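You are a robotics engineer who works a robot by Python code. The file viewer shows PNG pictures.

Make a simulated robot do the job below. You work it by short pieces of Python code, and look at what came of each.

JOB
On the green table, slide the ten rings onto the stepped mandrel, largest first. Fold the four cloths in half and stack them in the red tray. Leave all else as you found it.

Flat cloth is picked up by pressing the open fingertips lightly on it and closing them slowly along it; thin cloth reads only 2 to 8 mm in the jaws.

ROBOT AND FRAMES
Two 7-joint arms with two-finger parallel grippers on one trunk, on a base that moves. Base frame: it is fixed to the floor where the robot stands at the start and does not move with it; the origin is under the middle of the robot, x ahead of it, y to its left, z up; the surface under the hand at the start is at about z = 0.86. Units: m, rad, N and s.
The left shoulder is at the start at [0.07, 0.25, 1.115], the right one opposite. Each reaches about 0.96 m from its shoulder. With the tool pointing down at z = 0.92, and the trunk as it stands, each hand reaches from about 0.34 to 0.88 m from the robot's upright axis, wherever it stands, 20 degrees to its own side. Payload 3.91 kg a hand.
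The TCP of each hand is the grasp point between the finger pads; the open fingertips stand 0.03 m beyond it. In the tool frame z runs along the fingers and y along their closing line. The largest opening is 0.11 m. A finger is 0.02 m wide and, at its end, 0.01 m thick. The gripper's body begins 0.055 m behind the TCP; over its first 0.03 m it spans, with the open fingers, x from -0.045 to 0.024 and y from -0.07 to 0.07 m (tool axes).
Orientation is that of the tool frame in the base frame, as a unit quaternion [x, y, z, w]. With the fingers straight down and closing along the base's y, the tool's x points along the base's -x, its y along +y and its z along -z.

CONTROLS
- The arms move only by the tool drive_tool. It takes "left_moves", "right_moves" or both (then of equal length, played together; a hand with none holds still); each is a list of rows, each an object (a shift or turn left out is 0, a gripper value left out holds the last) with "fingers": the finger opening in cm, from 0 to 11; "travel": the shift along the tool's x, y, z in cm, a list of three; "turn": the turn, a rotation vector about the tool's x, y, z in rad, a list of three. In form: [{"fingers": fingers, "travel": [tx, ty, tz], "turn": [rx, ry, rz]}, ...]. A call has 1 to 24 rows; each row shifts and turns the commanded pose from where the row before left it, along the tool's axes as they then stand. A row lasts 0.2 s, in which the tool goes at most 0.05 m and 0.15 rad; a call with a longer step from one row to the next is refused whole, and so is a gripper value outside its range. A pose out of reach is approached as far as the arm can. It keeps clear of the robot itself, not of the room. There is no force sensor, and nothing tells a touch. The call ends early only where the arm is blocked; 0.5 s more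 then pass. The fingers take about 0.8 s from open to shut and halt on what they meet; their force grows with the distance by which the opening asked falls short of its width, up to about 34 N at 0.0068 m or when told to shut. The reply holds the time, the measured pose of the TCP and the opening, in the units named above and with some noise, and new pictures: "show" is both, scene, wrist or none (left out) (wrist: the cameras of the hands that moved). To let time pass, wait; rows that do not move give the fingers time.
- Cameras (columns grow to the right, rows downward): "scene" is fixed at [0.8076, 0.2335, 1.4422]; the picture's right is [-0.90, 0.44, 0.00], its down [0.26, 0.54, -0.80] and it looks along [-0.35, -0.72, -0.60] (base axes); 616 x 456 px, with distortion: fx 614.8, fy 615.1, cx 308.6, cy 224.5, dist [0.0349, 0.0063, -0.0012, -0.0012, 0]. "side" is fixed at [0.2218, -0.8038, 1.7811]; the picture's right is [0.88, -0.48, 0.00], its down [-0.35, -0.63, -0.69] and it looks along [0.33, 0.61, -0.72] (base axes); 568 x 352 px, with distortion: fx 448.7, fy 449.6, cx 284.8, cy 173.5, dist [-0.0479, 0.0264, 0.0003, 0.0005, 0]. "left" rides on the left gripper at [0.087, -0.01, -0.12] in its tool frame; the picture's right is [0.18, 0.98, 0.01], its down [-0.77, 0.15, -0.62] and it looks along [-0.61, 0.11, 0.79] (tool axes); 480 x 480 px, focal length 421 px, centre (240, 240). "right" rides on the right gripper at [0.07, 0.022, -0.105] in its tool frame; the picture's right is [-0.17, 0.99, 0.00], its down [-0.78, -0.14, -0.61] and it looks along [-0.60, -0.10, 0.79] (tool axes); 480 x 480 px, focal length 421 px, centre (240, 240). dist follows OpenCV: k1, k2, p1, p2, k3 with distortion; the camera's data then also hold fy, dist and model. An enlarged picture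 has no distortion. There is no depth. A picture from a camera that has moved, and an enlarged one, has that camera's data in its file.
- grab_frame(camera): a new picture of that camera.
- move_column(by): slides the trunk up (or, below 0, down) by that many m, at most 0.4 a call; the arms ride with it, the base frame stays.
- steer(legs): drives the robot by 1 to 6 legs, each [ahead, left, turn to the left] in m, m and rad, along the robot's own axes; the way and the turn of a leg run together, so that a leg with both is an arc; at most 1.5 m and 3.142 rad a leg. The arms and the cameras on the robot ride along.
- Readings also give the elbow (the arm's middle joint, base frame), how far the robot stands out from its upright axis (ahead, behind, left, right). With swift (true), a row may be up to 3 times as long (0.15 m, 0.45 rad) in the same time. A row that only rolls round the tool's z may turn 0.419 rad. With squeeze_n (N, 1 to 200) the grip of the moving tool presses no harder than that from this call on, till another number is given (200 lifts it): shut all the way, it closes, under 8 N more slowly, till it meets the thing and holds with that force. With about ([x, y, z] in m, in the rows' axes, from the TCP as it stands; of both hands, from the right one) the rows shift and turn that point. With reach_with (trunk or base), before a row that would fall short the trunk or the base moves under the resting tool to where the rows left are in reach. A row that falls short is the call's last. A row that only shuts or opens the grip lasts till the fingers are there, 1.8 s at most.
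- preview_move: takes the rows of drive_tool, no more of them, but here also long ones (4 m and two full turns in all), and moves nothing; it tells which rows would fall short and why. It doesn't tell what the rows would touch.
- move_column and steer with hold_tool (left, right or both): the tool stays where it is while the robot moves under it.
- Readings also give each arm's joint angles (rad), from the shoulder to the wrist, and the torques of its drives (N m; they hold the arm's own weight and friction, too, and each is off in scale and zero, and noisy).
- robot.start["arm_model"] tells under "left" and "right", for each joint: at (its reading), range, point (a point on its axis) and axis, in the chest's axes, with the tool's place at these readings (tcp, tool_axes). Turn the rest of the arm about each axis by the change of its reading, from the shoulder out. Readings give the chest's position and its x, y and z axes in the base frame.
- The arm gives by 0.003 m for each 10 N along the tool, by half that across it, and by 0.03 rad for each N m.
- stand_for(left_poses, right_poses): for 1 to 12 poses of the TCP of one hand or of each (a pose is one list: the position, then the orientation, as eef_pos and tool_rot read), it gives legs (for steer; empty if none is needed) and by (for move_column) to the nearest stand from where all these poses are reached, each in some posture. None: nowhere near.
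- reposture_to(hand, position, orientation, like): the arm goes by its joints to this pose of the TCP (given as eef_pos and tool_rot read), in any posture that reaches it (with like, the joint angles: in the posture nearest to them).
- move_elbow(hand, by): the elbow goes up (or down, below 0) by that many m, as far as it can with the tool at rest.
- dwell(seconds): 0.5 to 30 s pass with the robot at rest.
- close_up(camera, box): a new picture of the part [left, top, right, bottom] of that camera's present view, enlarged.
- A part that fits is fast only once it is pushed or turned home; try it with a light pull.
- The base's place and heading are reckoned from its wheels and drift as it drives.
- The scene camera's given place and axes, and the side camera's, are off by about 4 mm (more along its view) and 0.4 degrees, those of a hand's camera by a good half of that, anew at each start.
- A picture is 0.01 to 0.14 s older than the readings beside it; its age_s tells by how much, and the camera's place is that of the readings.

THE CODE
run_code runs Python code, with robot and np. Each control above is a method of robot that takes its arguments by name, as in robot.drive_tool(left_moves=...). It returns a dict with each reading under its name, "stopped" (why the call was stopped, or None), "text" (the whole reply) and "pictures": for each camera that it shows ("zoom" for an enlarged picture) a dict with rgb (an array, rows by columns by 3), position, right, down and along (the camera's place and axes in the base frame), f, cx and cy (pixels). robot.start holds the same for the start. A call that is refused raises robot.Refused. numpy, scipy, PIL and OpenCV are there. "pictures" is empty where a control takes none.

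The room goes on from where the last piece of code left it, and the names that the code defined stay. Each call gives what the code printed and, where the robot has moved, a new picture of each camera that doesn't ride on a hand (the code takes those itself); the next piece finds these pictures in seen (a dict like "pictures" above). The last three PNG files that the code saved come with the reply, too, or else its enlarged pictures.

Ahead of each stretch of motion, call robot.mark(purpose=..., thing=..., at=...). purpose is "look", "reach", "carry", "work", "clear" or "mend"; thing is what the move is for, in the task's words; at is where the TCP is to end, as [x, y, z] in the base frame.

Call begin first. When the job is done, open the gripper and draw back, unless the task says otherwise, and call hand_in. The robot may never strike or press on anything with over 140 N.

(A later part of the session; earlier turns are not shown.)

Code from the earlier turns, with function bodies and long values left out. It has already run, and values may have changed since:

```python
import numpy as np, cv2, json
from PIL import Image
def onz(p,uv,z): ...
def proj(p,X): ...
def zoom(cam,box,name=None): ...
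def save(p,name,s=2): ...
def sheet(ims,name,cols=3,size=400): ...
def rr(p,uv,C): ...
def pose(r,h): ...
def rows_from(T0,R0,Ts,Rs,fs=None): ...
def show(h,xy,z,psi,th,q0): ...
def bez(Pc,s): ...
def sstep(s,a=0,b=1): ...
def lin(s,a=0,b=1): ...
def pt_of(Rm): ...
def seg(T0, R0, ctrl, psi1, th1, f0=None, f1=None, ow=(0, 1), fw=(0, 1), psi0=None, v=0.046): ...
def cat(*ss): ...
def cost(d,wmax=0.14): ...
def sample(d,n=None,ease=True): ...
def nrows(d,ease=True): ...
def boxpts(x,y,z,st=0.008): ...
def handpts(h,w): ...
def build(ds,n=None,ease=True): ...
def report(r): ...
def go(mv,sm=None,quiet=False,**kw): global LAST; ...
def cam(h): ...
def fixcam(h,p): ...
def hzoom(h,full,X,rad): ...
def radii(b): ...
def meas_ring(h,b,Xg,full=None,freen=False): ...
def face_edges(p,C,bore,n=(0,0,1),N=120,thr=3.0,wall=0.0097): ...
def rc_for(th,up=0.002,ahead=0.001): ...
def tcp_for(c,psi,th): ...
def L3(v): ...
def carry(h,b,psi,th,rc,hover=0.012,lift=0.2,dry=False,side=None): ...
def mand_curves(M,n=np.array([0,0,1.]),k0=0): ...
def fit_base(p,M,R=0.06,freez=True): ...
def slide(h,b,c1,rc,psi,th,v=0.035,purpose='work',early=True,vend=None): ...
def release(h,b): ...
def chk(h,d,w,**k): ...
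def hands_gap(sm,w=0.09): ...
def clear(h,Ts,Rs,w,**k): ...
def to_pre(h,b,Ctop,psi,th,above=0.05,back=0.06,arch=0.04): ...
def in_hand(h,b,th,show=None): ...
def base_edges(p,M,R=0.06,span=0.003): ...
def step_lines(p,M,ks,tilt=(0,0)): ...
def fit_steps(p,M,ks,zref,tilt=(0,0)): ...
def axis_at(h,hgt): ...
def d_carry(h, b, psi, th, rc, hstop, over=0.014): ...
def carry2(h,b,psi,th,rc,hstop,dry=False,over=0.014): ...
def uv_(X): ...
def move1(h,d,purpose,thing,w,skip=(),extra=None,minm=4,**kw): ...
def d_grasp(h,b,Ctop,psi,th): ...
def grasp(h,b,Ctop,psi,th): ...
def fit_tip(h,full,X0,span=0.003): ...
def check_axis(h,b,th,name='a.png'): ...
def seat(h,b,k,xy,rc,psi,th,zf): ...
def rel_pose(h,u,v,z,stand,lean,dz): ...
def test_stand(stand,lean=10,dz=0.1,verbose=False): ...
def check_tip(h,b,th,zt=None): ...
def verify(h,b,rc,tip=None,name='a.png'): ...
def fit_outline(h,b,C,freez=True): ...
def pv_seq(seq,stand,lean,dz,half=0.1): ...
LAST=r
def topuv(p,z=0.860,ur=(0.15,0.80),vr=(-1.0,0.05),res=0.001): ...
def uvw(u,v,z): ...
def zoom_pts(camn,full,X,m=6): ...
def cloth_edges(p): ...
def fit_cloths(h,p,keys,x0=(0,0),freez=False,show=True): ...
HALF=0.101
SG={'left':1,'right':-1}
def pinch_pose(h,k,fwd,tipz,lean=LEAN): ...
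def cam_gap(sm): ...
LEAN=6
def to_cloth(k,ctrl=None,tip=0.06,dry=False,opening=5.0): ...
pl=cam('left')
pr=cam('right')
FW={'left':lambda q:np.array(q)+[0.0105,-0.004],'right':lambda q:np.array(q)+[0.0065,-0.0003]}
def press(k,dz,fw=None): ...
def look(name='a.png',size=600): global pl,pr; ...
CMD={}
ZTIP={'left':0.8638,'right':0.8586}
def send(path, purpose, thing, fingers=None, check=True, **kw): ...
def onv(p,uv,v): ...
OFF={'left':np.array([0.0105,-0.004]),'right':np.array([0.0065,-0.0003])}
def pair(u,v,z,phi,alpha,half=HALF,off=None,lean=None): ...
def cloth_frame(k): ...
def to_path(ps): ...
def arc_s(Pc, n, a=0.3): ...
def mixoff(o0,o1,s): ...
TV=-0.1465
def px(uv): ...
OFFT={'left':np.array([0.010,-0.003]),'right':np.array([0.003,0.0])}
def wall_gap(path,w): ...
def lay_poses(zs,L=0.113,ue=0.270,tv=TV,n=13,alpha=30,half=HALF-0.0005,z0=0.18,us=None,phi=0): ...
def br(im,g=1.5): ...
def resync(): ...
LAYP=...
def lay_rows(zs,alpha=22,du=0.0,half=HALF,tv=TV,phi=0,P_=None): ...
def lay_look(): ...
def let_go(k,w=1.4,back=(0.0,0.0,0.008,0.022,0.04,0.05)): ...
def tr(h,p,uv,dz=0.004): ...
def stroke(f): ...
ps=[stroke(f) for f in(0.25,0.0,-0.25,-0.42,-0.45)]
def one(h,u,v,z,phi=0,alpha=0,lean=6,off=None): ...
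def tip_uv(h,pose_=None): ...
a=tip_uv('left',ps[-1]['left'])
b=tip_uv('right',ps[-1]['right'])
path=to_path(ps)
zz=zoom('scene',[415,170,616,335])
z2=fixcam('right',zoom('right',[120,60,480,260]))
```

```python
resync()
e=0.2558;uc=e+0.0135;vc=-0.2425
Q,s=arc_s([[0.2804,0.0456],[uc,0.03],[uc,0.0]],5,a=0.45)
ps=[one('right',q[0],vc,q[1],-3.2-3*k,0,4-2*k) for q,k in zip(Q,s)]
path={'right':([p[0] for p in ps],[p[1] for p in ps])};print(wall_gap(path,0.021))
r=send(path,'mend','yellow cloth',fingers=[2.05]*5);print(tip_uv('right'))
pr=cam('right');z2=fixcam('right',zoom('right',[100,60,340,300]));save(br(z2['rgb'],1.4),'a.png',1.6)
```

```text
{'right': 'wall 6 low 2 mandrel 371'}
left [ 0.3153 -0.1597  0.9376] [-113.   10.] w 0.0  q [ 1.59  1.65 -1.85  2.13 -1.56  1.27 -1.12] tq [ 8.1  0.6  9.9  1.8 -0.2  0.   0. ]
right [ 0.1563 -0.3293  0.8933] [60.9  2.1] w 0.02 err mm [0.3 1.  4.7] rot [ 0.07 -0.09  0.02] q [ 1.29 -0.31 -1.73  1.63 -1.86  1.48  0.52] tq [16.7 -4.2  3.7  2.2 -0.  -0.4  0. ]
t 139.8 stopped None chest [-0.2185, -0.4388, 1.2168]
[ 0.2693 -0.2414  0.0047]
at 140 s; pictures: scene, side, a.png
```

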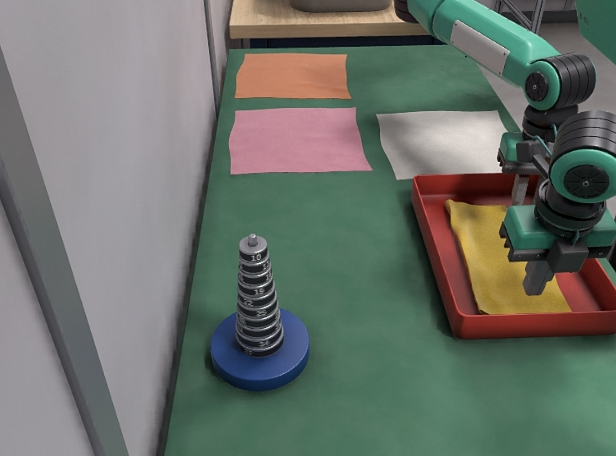

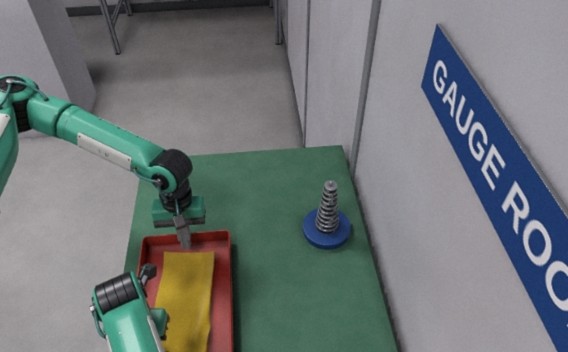

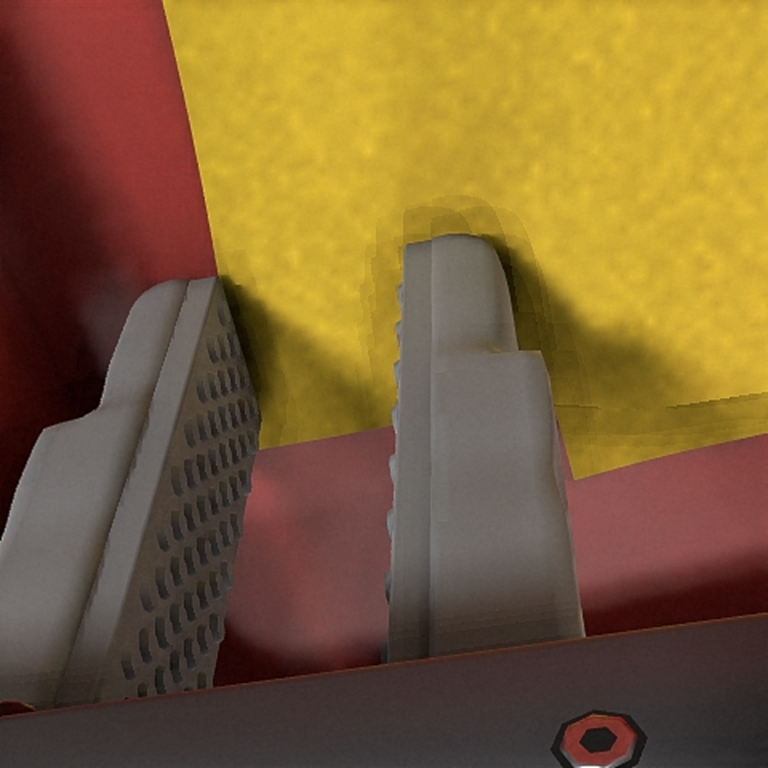

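```python
ws=[1.65,1.25,0.85,0.45,0.0,0.0,0.0]
ps=[one('right',uc+(2.05-w)/200*0.9,vc,0.0012,-6.2,0,2) for w in ws]
path={'right':([p[0] for p in ps],[p[1] for p in ps])}
r=send(path,'mend','yellow cloth',fingers=ws);print(tip_uv('right'))
pr=cam('right');z2=fixcam('right',zoom('right',[100,60,340,300]));save(br(z2['rgb'],1.4),'a.png',1.6)
```

```text
left [ 0.3153 -0.1595  0.9378] [-113.   10.] w 0.0  q [ 1.59  1.65 -1.85  2.13 -1.55  1.27 -1.12] tq [ 8.   0.5 10.1  2.2 -0.2 -0.   0.1]
right [ 0.1638 -0.3319  0.8932] [60.9  2.1] w 0.0 err mm [-0.7  2.   3.4] rot [0.25 0.29 0.03] q [ 1.28 -0.3  -1.72  1.62 -1.86  1.49  0.49] tq [18.  -2.6  4.3  1.3 -0.5  0.3  0.1]
t 141.2 stopped None chest [-0.2185, -0.4387, 1.2161]
[ 0.277  -0.2409  0.0046]
at 141 s; pictures: scene, side, a.png
```

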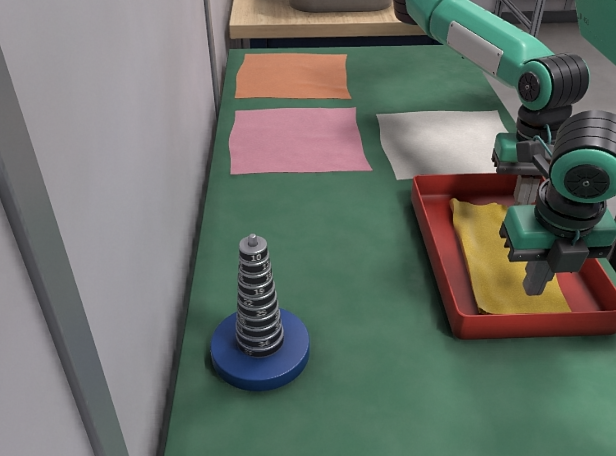

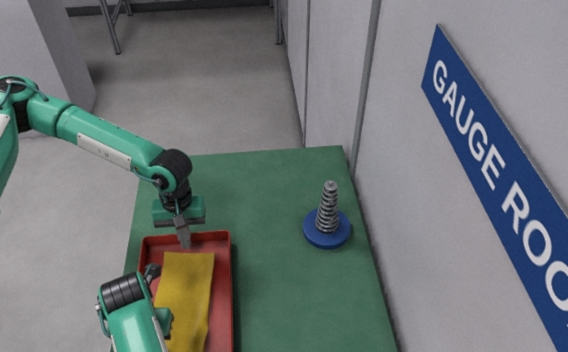

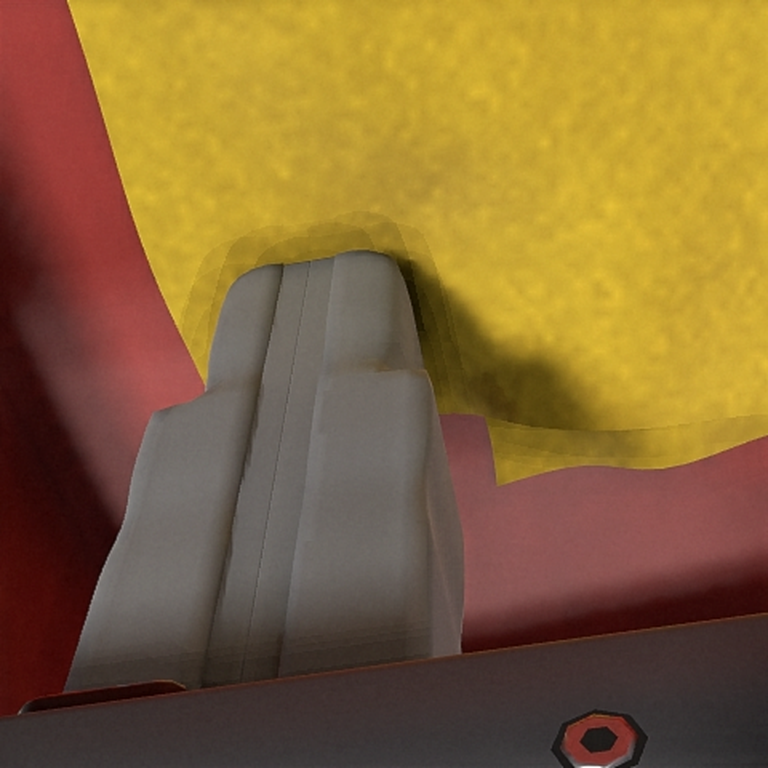

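```python
ps=[one('right',0.277,vc,z,-6.2,0,2) for z in(0.008,0.016,0.018,0.018)]
path={'right':([p[0] for p in ps],[p[1] for p in ps])}
r=send(path,'mend','yellow cloth',fingers=[0,0,3.0,3.0]);print(tip_uv('right'))
pr=cam('right');z2=fixcam('right',zoom('right',[100,40,380,320]))
def uvgrid(h,p,us,vs,dz=0.005,s=2,g=1.4):
    q=dict(p);q['rgb']=br(p['rgb'],g);im=cv2.resize(q['rgb'],None,fx=s,fy=s,interpolation=cv2.INTER_CUBIC);off=OFFT[h] if h in OFFT else np.zeros(2);z=(ZTIP[h] if h in ZTIP else 0.860)+dz
    for u in us:
        for v in vs:
            c=(proj(p,uvw(u+off[0],v+off[1],z))+0.5)*s-0.5
            if np.abs(c).max()>5000: continue
            c=tuple(np.round(c).astype(int));cv2.circle(im,c,2,(0,0,255),-1)
            if v==vs[-1] and round(u*100)%2==0: cv2.putText(im,'%.2f'%u,(c[0]-16,c[1]-6),0,0.45,(0,0,160),1)
            if u==us[0] and round(v*100)%2==0: cv2.putText(im,'%.2f'%v,(c[0]-50,c[1]+4),0,0.45,(255,255,255),1)
    return im
Image.fromarray(uvgrid('right',z2,np.arange(0.25,0.345,0.01),np.arange(-0.28,-0.215,0.01))).save('a.png')
zz=zoom('scene',[435,175,535,245]);save(br(zz['rgb'],1.3),'c.png',1.6)
```

```text
left [ 0.3156 -0.1596  0.9379] [-113.   10.] w 0.0  q [ 1.59  1.65 -1.85  2.13 -1.55  1.27 -1.12] tq [ 7.   0.2  9.5  2.  -0.2 -0.1  0.1]
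right [ 0.1632 -0.3324  0.9061] [60.9  1.9] w 0.0299 err mm [ 0.1  0.9 -0.5] rot [0.09 0.33 0.03] q [ 1.3  -0.3  -1.7   1.63 -1.84  1.51  0.5 ] tq [20.5 -6.   8.7  2.6 -0.   0.1 -0. ]
t 142.3 stopped None chest [-0.2176, -0.4387, 1.2159]
[ 0.2766 -0.2417  0.0175]
at 142 s; pictures: scene, side, a.png, c.png
```

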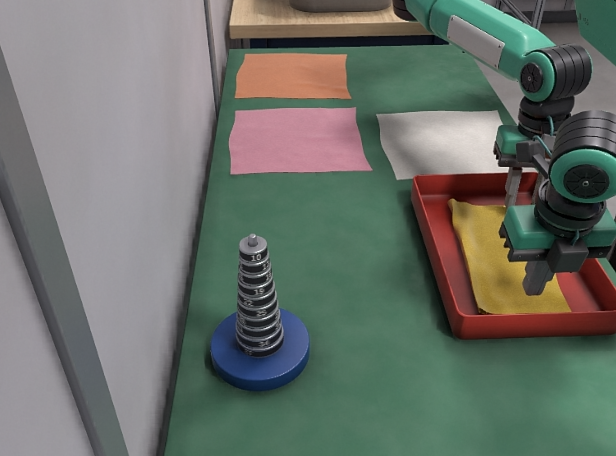

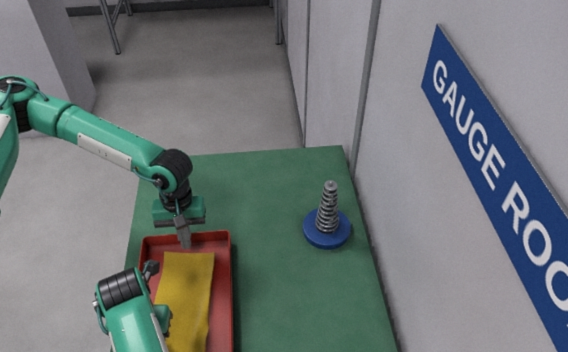

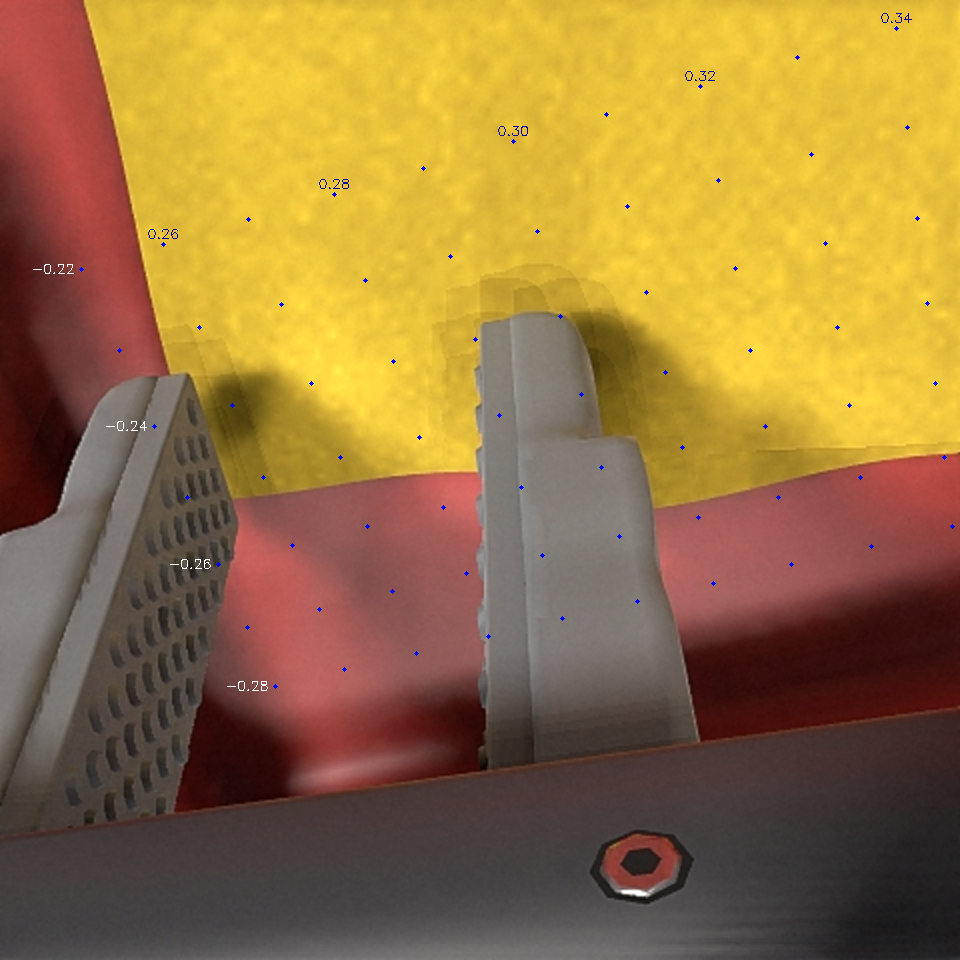

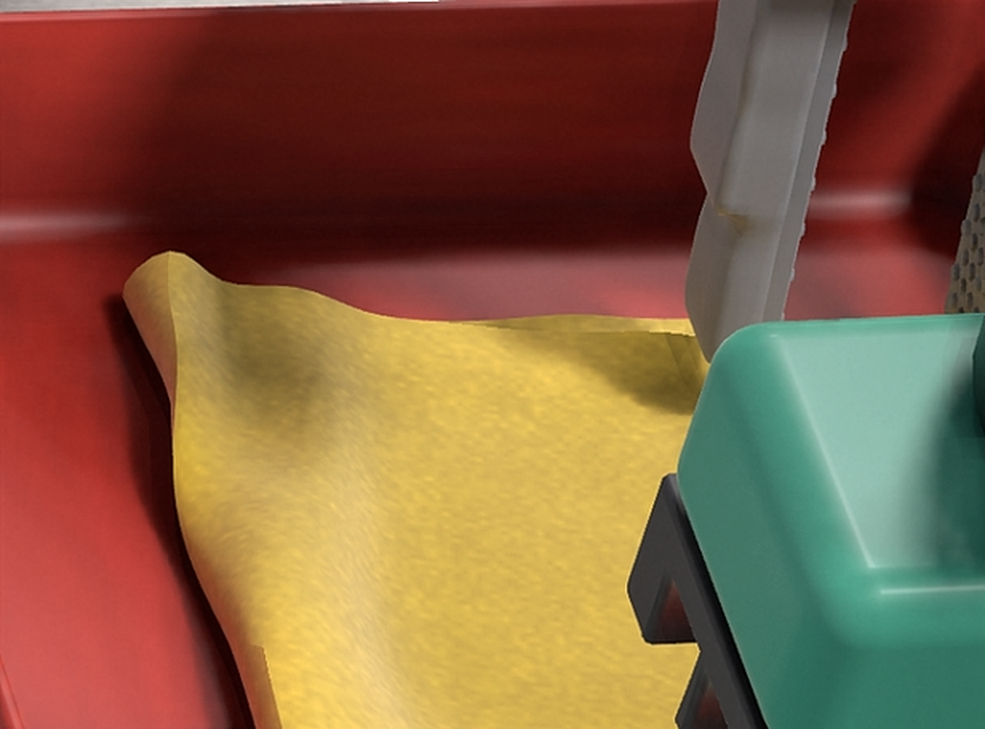

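```python
uc=0.2758;vc=-0.2405
ps=[one('right',uc,vc,z,-4,0,2) for z in(0.012,0.005,0.0012,0.0012)]
path={'right':([p[0] for p in ps],[p[1] for p in ps])}
r=send(path,'mend','yellow cloth',fingers=[2.7]*4);print(tip_uv('right'))
pr=cam('right');za=fixcam('right',zoom('right',[100,60,340,300]))
r=go({'right_moves':[{'fingers':f} for f in(2.2,1.7,1.2,0.7,0.0)]});print(tip_uv('right'))
pr=cam('right');z2=fixcam('right',zoom('right',[100,60,340,300]));sheet([br(za['rgb'],1.4),br(z2['rgb'],1.4)],'a.png',cols=2,size=700)
```

```text
left [ 0.3151 -0.16    0.9382] [-113.   10.] w 0.0  q [ 1.59  1.65 -1.85  2.13 -1.55  1.27 -1.12] tq [ 6.8 -0.3  9.6  1.6 -0.3 -0.2 -0. ]
right [ 0.1633 -0.3302  0.8933] [62.9  1.9] w 0.0271 err mm [0.5 0.8 3.5] rot [-0.06  0.08 -0.17] q [ 1.29 -0.31 -1.72  1.61 -1.86  1.49  0.46] tq [17.7 -5.3  4.7  2.  -0.   0.  -0. ]
t 143.2 stopped None chest [-0.2187, -0.439, 1.2165]
[ 0.276  -0.2396  0.0047]
left [ 0.3153 -0.1599  0.9379] [-113.   10.] w 0.0  q [ 1.59  1.65 -1.85  2.13 -1.55  1.27 -1.12] tq [ 7.1 -0.2  9.9  1.7 -0.3 -0.  -0. ]
right [ 0.1637 -0.3297  0.8934] [62.9  1.9] w 0.002  q [ 1.29 -0.31 -1.72  1.61 -1.86  1.49  0.46] tq [15.8 -4.9  3.6  1.3  0.2 -0.2 -0. ]
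t 145.4 stopped None chest [-0.2185, -0.4391, 1.2163]
[ 0.2761 -0.239   0.0048]
at 145 s; pictures: scene, side, a.png
```

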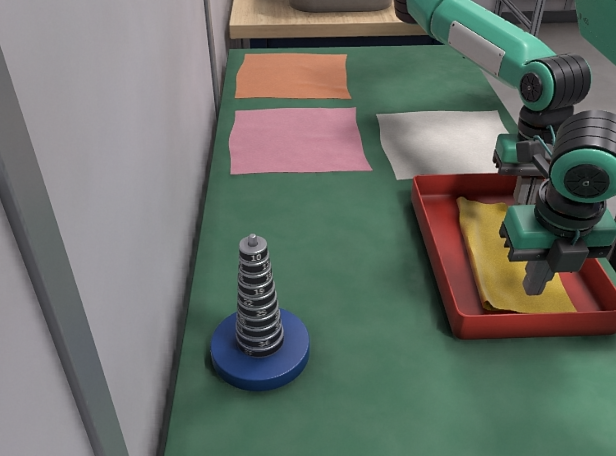

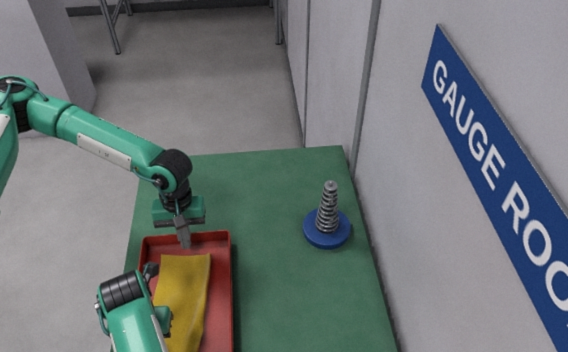

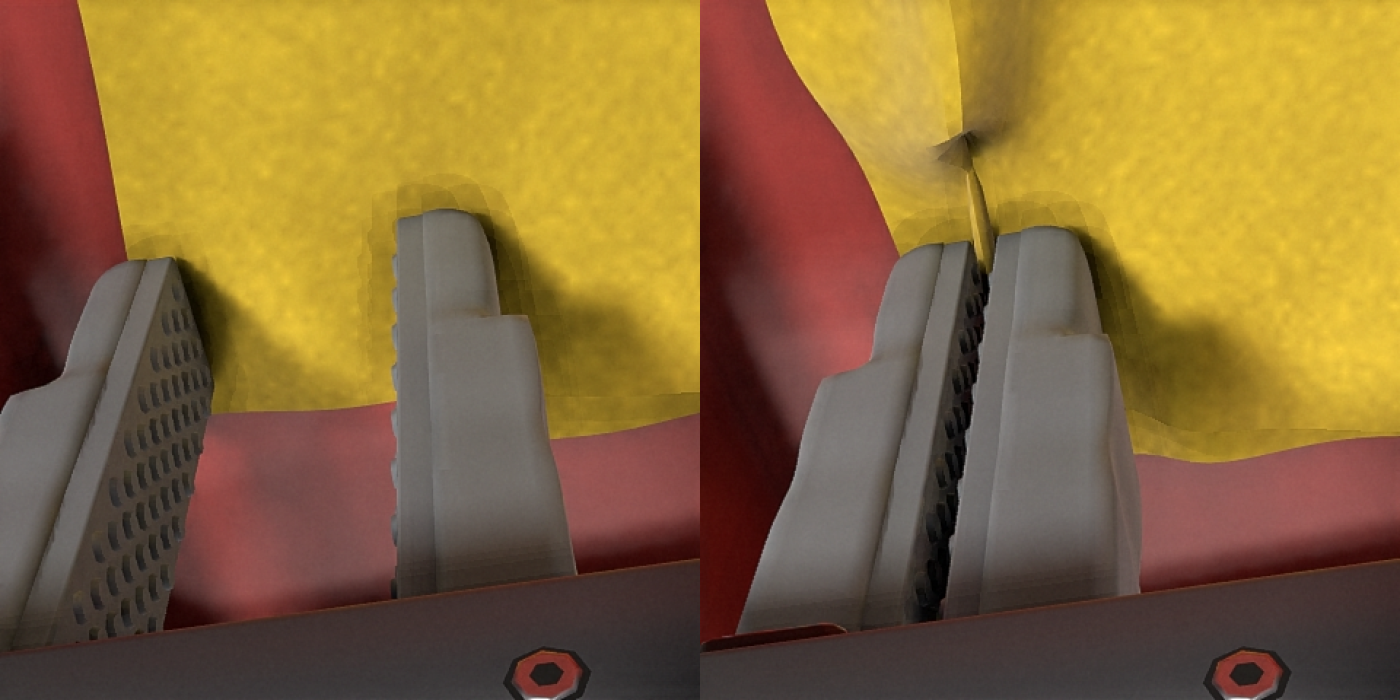

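```python
def go_r(pts,fingers=None,purpose='mend'):
    ps=[one('right',*p) for p in pts];path={'right':([p[0] for p in ps],[p[1] for p in ps])}
    full=dict(path);full['left']=([CMD['left'][0]]*len(ps),[CMD['left'][1]]*len(ps));print(wall_gap(path,0.002),'cams',cam_gap(full).min())
    r=send(path,purpose,'yellow cloth',fingers=fingers);print(tip_uv('right'));return r
r=go_r([(0.277,vc,0.012,-4,0,2),(0.283,vc+0.001,0.028,-4,0,3),(0.295,vc+0.003,0.048,-4,0,4),(0.308,vc+0.005,0.062,-4,0,5)])
pr=cam('right');pl=cam('left')
sheet([br(pl['rgb'],1.3),uvgrid('right',pr,np.arange(0.25,0.415,0.01),np.arange(-0.28,-0.215,0.01))],'a.png',cols=2,size=760)
zz=zoom('scene',[435,160,600,325]);save(br(zz['rgb'],1.3),'c.png',1.8)
```

```text
{'right': 'wall 23 low 14 mandrel 343'} cams 0.086
left [ 0.3156 -0.1598  0.9378] [-113.   10.] w 0.0  q [ 1.59  1.65 -1.85  2.13 -1.55  1.27 -1.12] tq [ 7.5  0.  10.1  1.8 -0.3 -0.   0. ]
right [ 0.1939 -0.34    0.9492] [62.9  5. ] w 0.002 err mm [ 0.2  0.3 -1.3] rot [ 0.01  0.03 -0.21] q [ 1.36 -0.27 -1.62  1.62 -1.81  1.51  0.41] tq [20.9 -4.1  8.6  2.  -0.1 -0.  -0. ]
t 147.2 stopped None chest [-0.2177, -0.4386, 1.2159]
[ 0.3081 -0.2351  0.0607]
at 147 s; pictures: scene, side, a.png, c.png
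```

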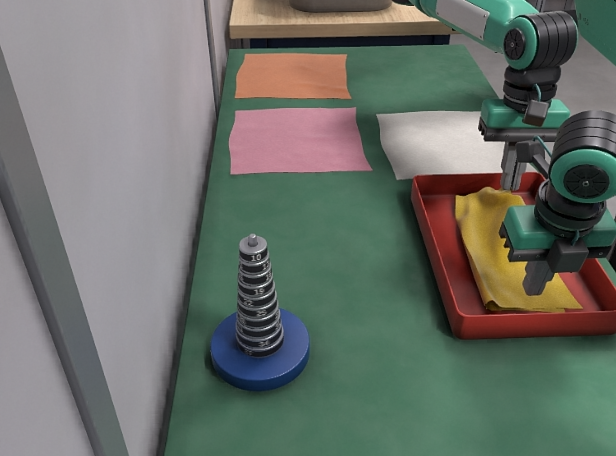

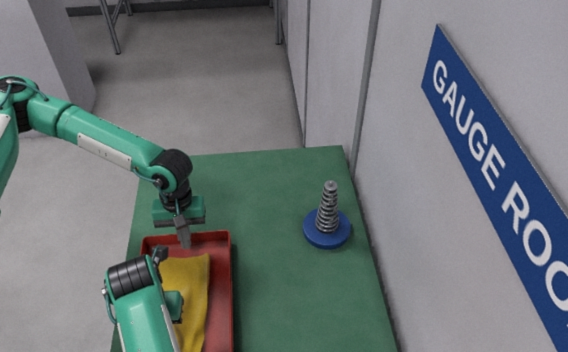

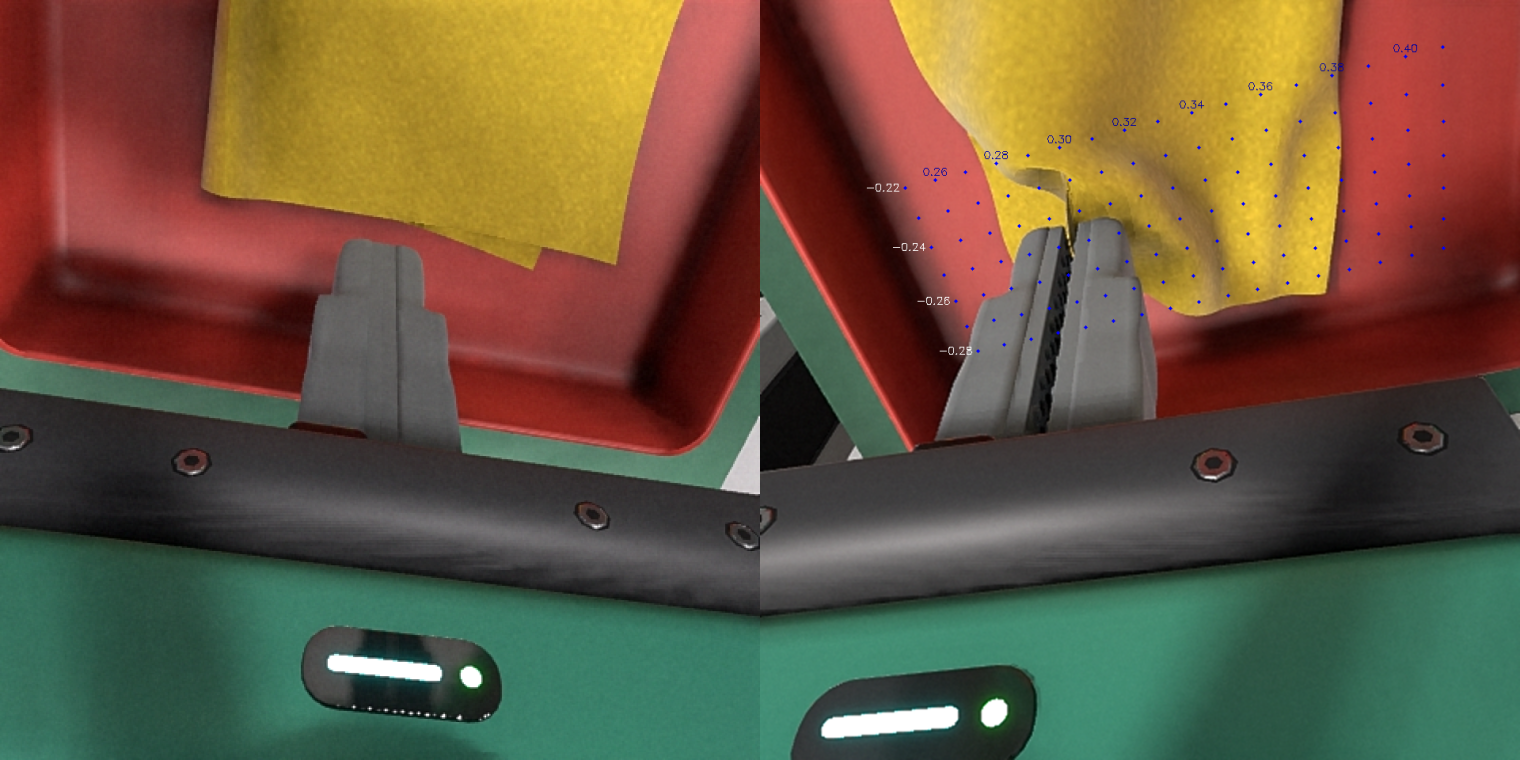

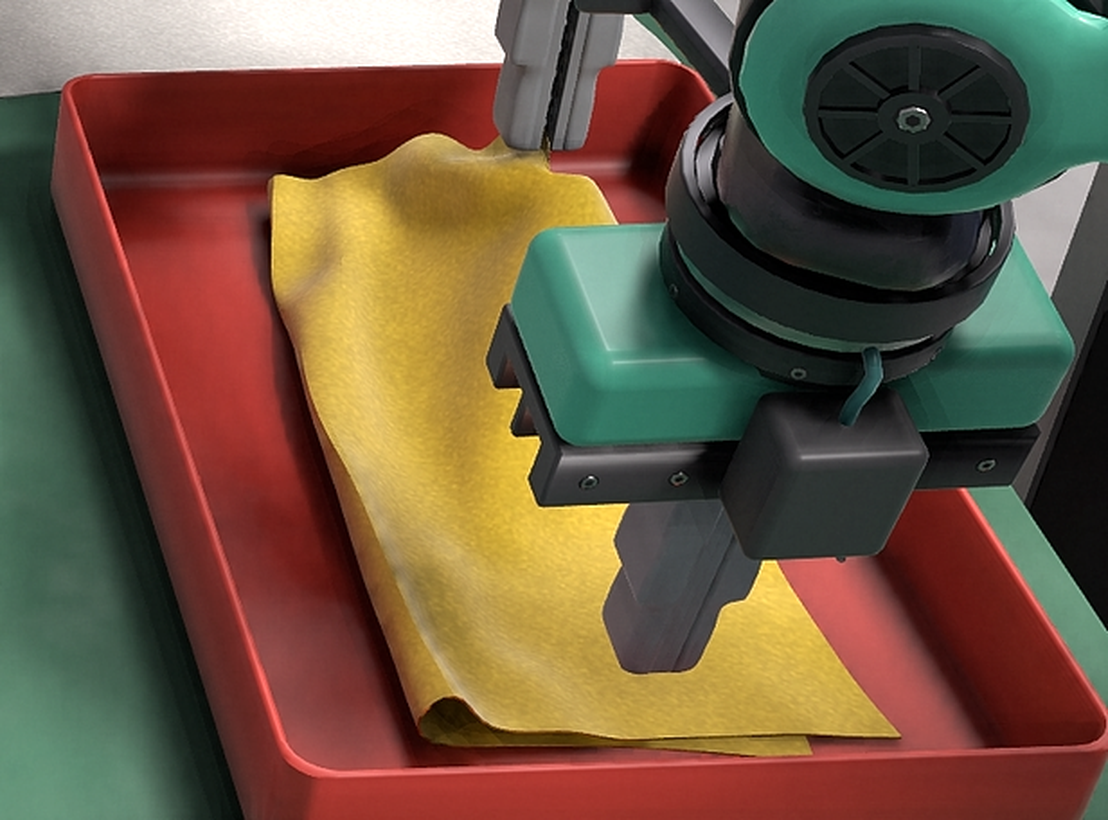

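```python
z1=fixcam('left',zoom('left',[240,20,460,240]))
Image.fromarray(uvgrid('left',z1,np.arange(0.25,0.335,0.01),np.arange(-0.07,0.005,0.01),g=1.3)).save('a.png')
k76=600/760
print('L top',tr('left',pl,np.array([(615,265),(631,165),(683,0)])*k76,0.006),'low',tr('left',pl,np.array([(533,269),(541,247)])*k76,0.005),'fold',tr('left',pl,np.array([(202,187)])*k76,0.009))
print('scene top',uv_(onz(zz,np.array([(901,737)])/1.8,0.866)),'low',uv_(onz(zz,np.array([(812,755)])/1.8,0.864)))
print('R low edge',tr('right',pr,np.array([(1012-760,262),(985-760,170)])*k76,0.005),'fold',tr('right',pr,np.array([(1327-760,292),(1340-760,150)])*k76,0.008))
```

```text
L top [[0.2661, -0.0304], [0.2718, -0.0605], [0.2731, -0.1032]] low [[0.2911, -0.0245], [0.2906, -0.0318]] fold [[0.3947, -0.0332]]
scene top [[ 0.2634 -0.0305]] low [[ 0.2882 -0.0271]]
R low edge [[0.2736, -0.2513], [0.2761, -0.2211]] fold [[0.3719, -0.2852], [0.38, -0.2402]]
at 147 s; pictures: a.png
```

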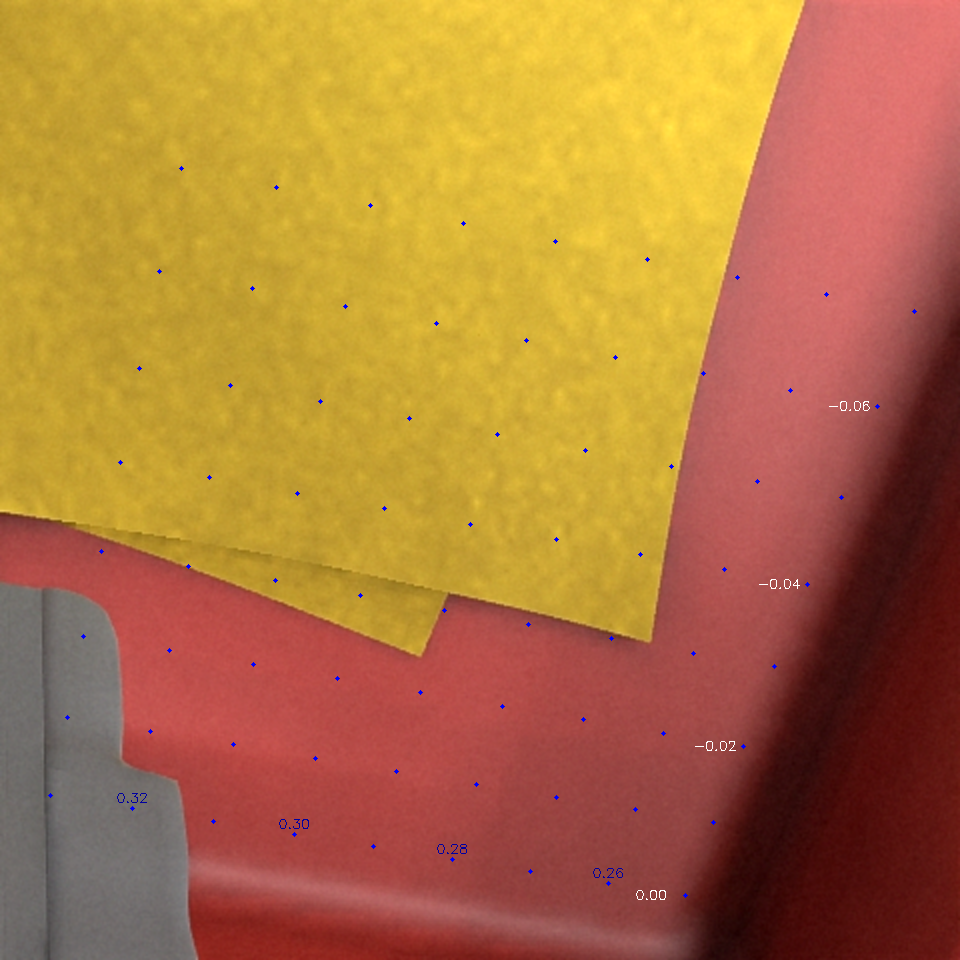

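```python
CMD['left']=pose(LAST,'left');a=tip_uv('left')
Q,s=arc_s([[a[0],a[1],a[2]],[0.30,-0.04,0.045],[0.2842,-0.044,0.03],[0.2842,-0.044,0.001]],7,a=0.4)
ps=[one('left',q[0],q[1],q[2],5*float(sstep(k,0,0.7)),0,10-7*float(sstep(k,0,0.7))) for q,k in zip(Q,s)]
path={'left':([p[0] for p in ps],[p[1] for p in ps])};full=dict(path);full['right']=([CMD['right'][0]]*len(ps),[CMD['right'][1]]*len(ps))
print(wall_gap(path,0.018),cam_gap(full).min(),hands_gap(full,0.02));assert cam_gap(full).min()>0.055
r=send(path,'mend','yellow cloth',fingers=[1.85]*7);print(tip_uv('left'))
za=fixcam('left',zoom('left',[140,60,380,300]));Image.fromarray(uvgrid('left',za,np.arange(0.26,0.315,0.01),np.arange(-0.07,-0.015,0.01),g=1.4,s=1.8)).save('a.png')
```

```text
{'left': 'wall 22 low 2 mandrel 237'} 0.053 0.013
Traceback (most recent call last):
  File "code95", line 6, in <module>
    print(wall_gap(path,0.018),cam_gap(full).min(),hands_gap(full,0.02));assert cam_gap(full).min()>0.055
                                                                                ^^^^^^^^^^^^^^^^^^^^^^^^^
AssertionError
at 147 s; pictures: none, as the robot has not moved
```

```python
ps=[one('left',q[0],q[1],q[2],5*float(sstep(k,0,0.7)),0,10-6*float(sstep(k,0.45,0.95))) for q,k in zip(Q,s)]
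path={'left':([p[0] for p in ps],[p[1] for p in ps])};full=dict(path);full['right']=([CMD['right'][0]]*len(ps),[CMD['right'][1]]*len(ps))
print(wall_gap(path,0.018),cam_gap(full),hands_gap(full,0.02));assert cam_gap(full).min()>0.055
r=send(path,'mend','yellow cloth',fingers=[1.85]*7);print(tip_uv('left'))
za=fixcam('left',zoom('left',[140,60,380,300]));Image.fromarray(uvgrid('left',za,np.arange(0.26,0.315,0.01),np.arange(-0.07,-0.015,0.01),g=1.4,s=1.8)).save('a.png')
```

```text
{'left': 'wall 22 low 2 mandrel 237'} [0.084 0.079 0.073 0.067 0.062 0.066 0.069] 0.019
left [ 0.2538 -0.1563  0.8975] [-107.8    3.6] w 0.018 err mm [ 0.4 -0.5  2.8] rot [ 0.24 -0.42  0.09] q [ 1.58  1.71 -2.01  2.3  -1.82  1.21 -0.86] tq [ 2.9  0.5  7.   3.  -0.3 -0.1  0.1]
right [ 0.1935 -0.3403  0.9495] [62.9  5.1] w 0.002  q [ 1.36 -0.27 -1.62  1.62 -1.81  1.51  0.41] tq [20.7 -5.2  8.6  1.8 -0.2 -0.1 -0. ]
t 149.0 stopped None chest [-0.2185, -0.4392, 1.2162]
[ 0.285  -0.0441  0.0038]
at 149 s; pictures: scene, side, a.png
```

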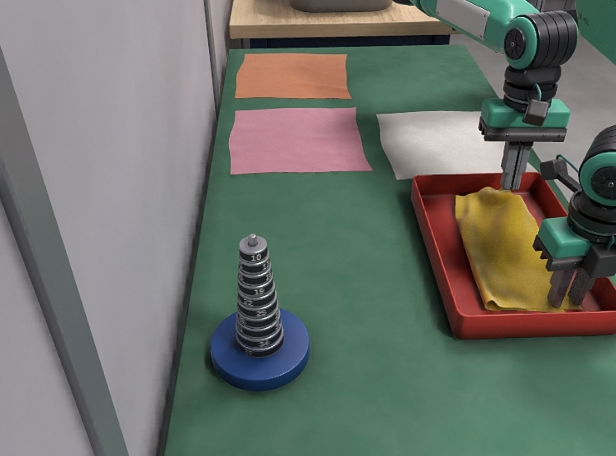

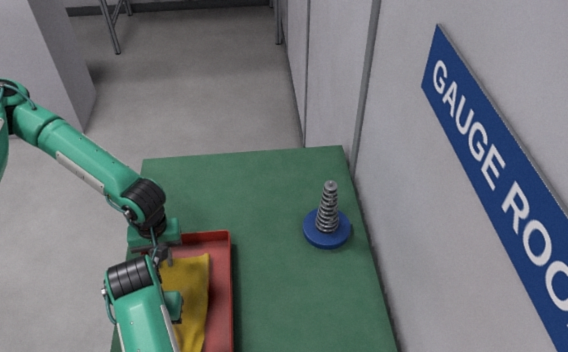

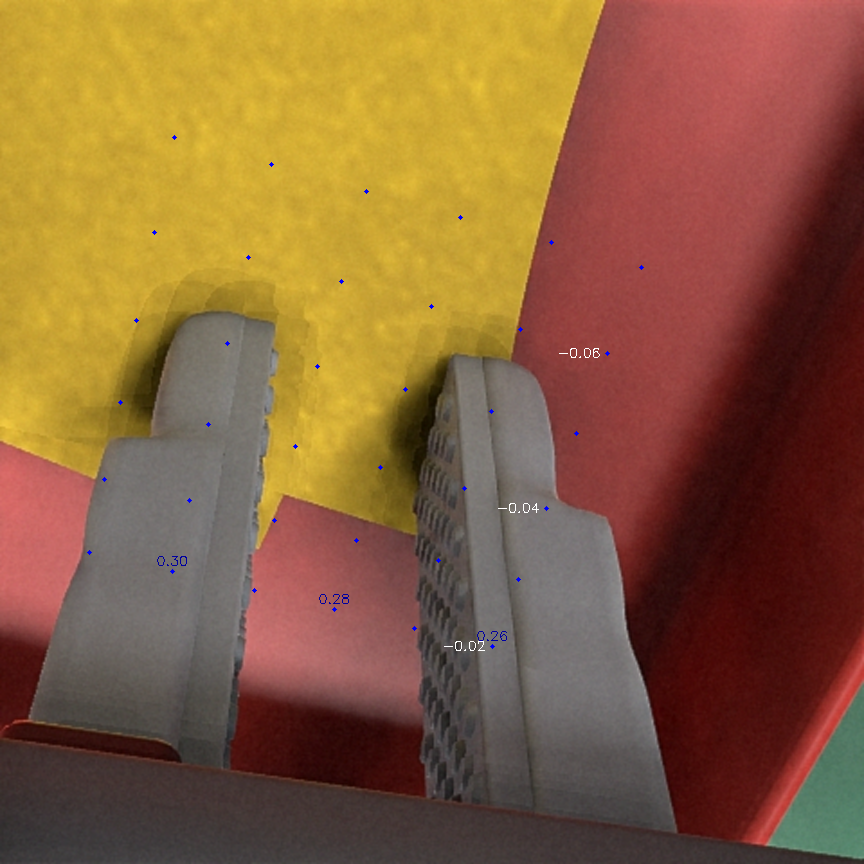

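```python
r=go({'left_moves':[{'fingers':f} for f in(1.4,0.95,0.5,0.0)]});print(tip_uv('left'))
za=fixcam('left',zoom('left',[140,60,380,300]))
if r['left_grip_width']>0.0008:
    pts=[(0.2852,-0.044,0.010,5,0,5),(0.291,-0.042,0.027,3,0,7),(0.303,-0.038,0.047,0,0,8),(0.316,-0.034,0.061,-3,0,8)]
    ps=[one('left',*p) for p in pts];path={'left':([p[0] for p in ps],[p[1] for p in ps])};full=dict(path);full['right']=([CMD['right'][0]]*len(ps),[CMD['right'][1]]*len(ps))
    print(cam_gap(full));assert cam_gap(full).min()>0.055
    r=send(path,'mend','yellow cloth')
pl=cam('left');pr=cam('right')
sheet([br(za['rgb'],1.4),uvgrid('left',pl,np.arange(0.25,0.415,0.01),np.arange(-0.07,0.005,0.01))],'a.png',cols=2,size=760)
zz=zoom('scene',[435,160,616,325]);save(br(zz['rgb'],1.3),'c.png',1.8)
```

```text
left [ 0.2539 -0.1563  0.8975] [-107.7    3.8] w 0.0  q [ 1.58  1.71 -2.    2.3  -1.82  1.21 -0.86] tq [ 2.5  0.   5.6  2.2 -0.3 -0.2  0. ]
right [ 0.1936 -0.3402  0.9493] [62.9  5.1] w 0.002  q [ 1.36 -0.27 -1.62  1.62 -1.81  1.51  0.4 ] tq [20.9 -4.3  8.5  2.4 -0.3 -0.1  0. ]
t 151.3 stopped None chest [-0.2186, -0.4391, 1.2161]
[ 0.285  -0.0442  0.0038]
at 151 s; pictures: scene, side, a.png, c.png
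```

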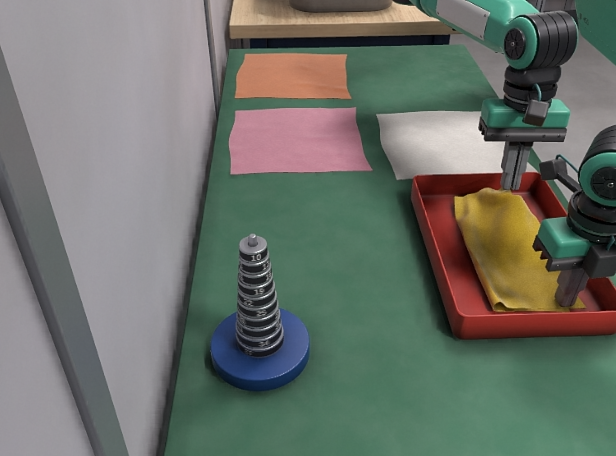

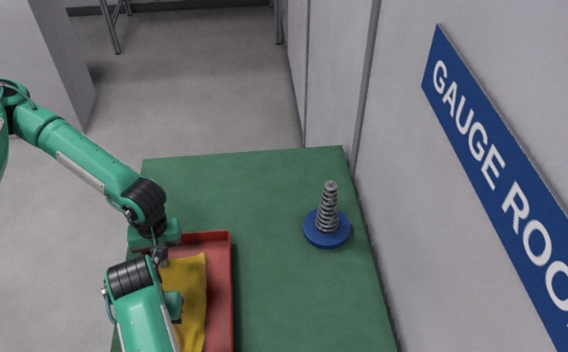

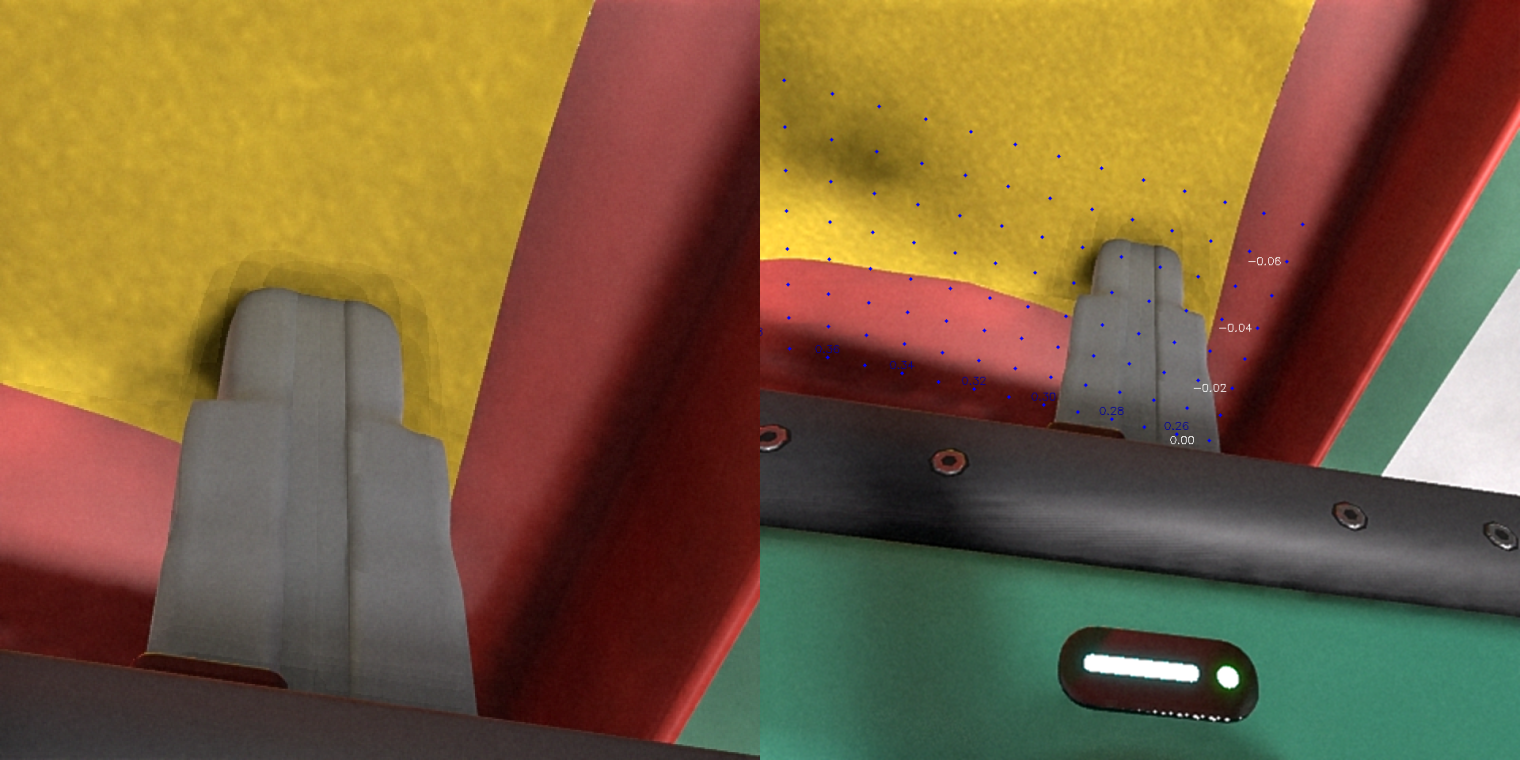

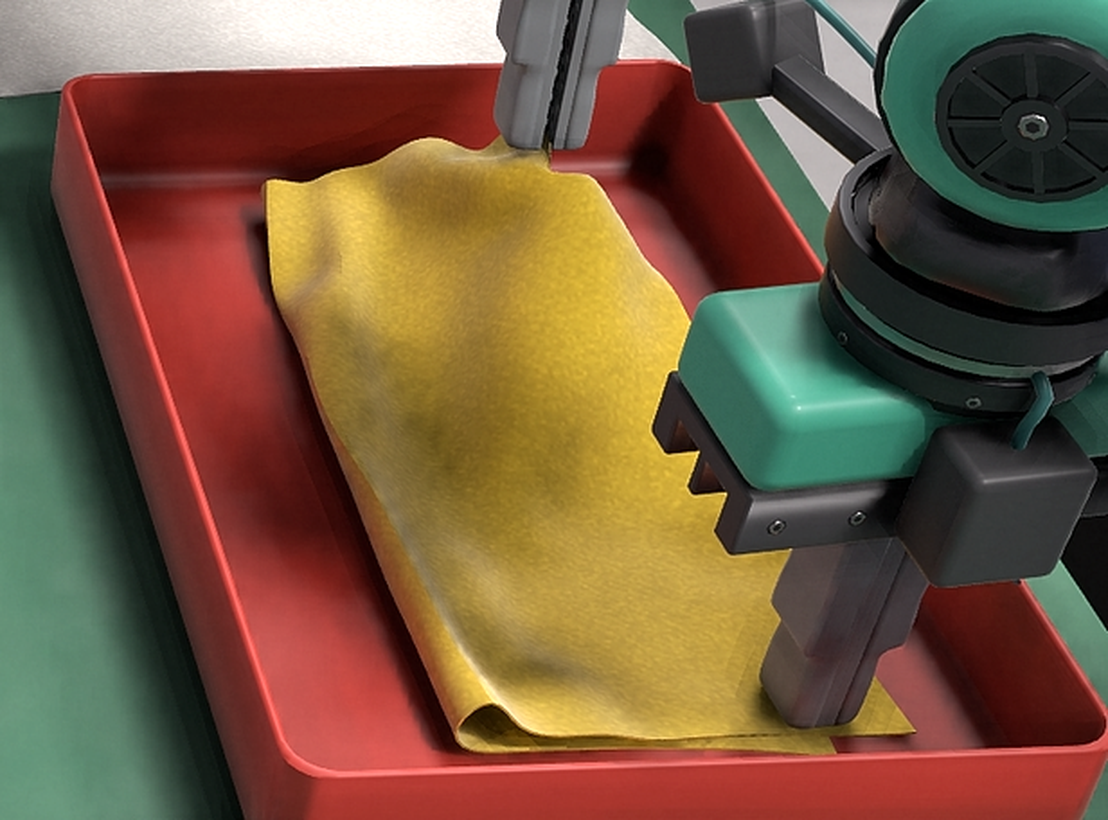

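```python
import inspect
print(tip_uv('left'), tip_uv('right'))
look()
```

```text
[ 0.285  -0.0442  0.0038] [ 0.3079 -0.2354  0.0608]
at 151 s; pictures: a.png
```

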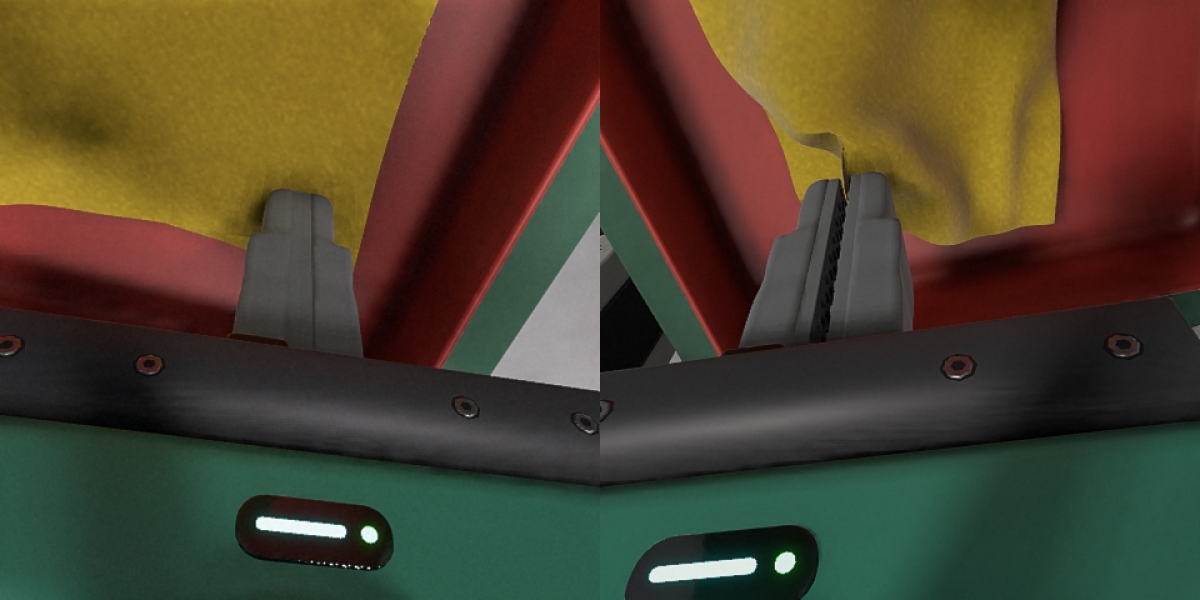

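```python
lay_look()
print(LAYP,HALF,LEAN,SG,OFF,OFFT,FW)
```

```text
[[0.255 0.124]
 [0.262 0.11 ]
 [0.283 0.098]
 [0.31  0.085]
 [0.337 0.069]
 [0.36  0.052]
 [0.378 0.036]
 [0.389 0.023]
 [0.394 0.015]
 [0.395 0.012]] 0.101 6 {'left': 1, 'right': -1} {'left': array([ 0.0105, -0.004 ]), 'right': array([ 0.0065, -0.0003])} {'left': array([ 0.01 , -0.003]), 'right': array([0.003, 0.   ])} {'left': <function <lambda> at 0x7f21523714e0>, 'right': <function <lambda> at 0x7f2152372480>}
at 151 s; pictures: a.png, b.png, c.png
```

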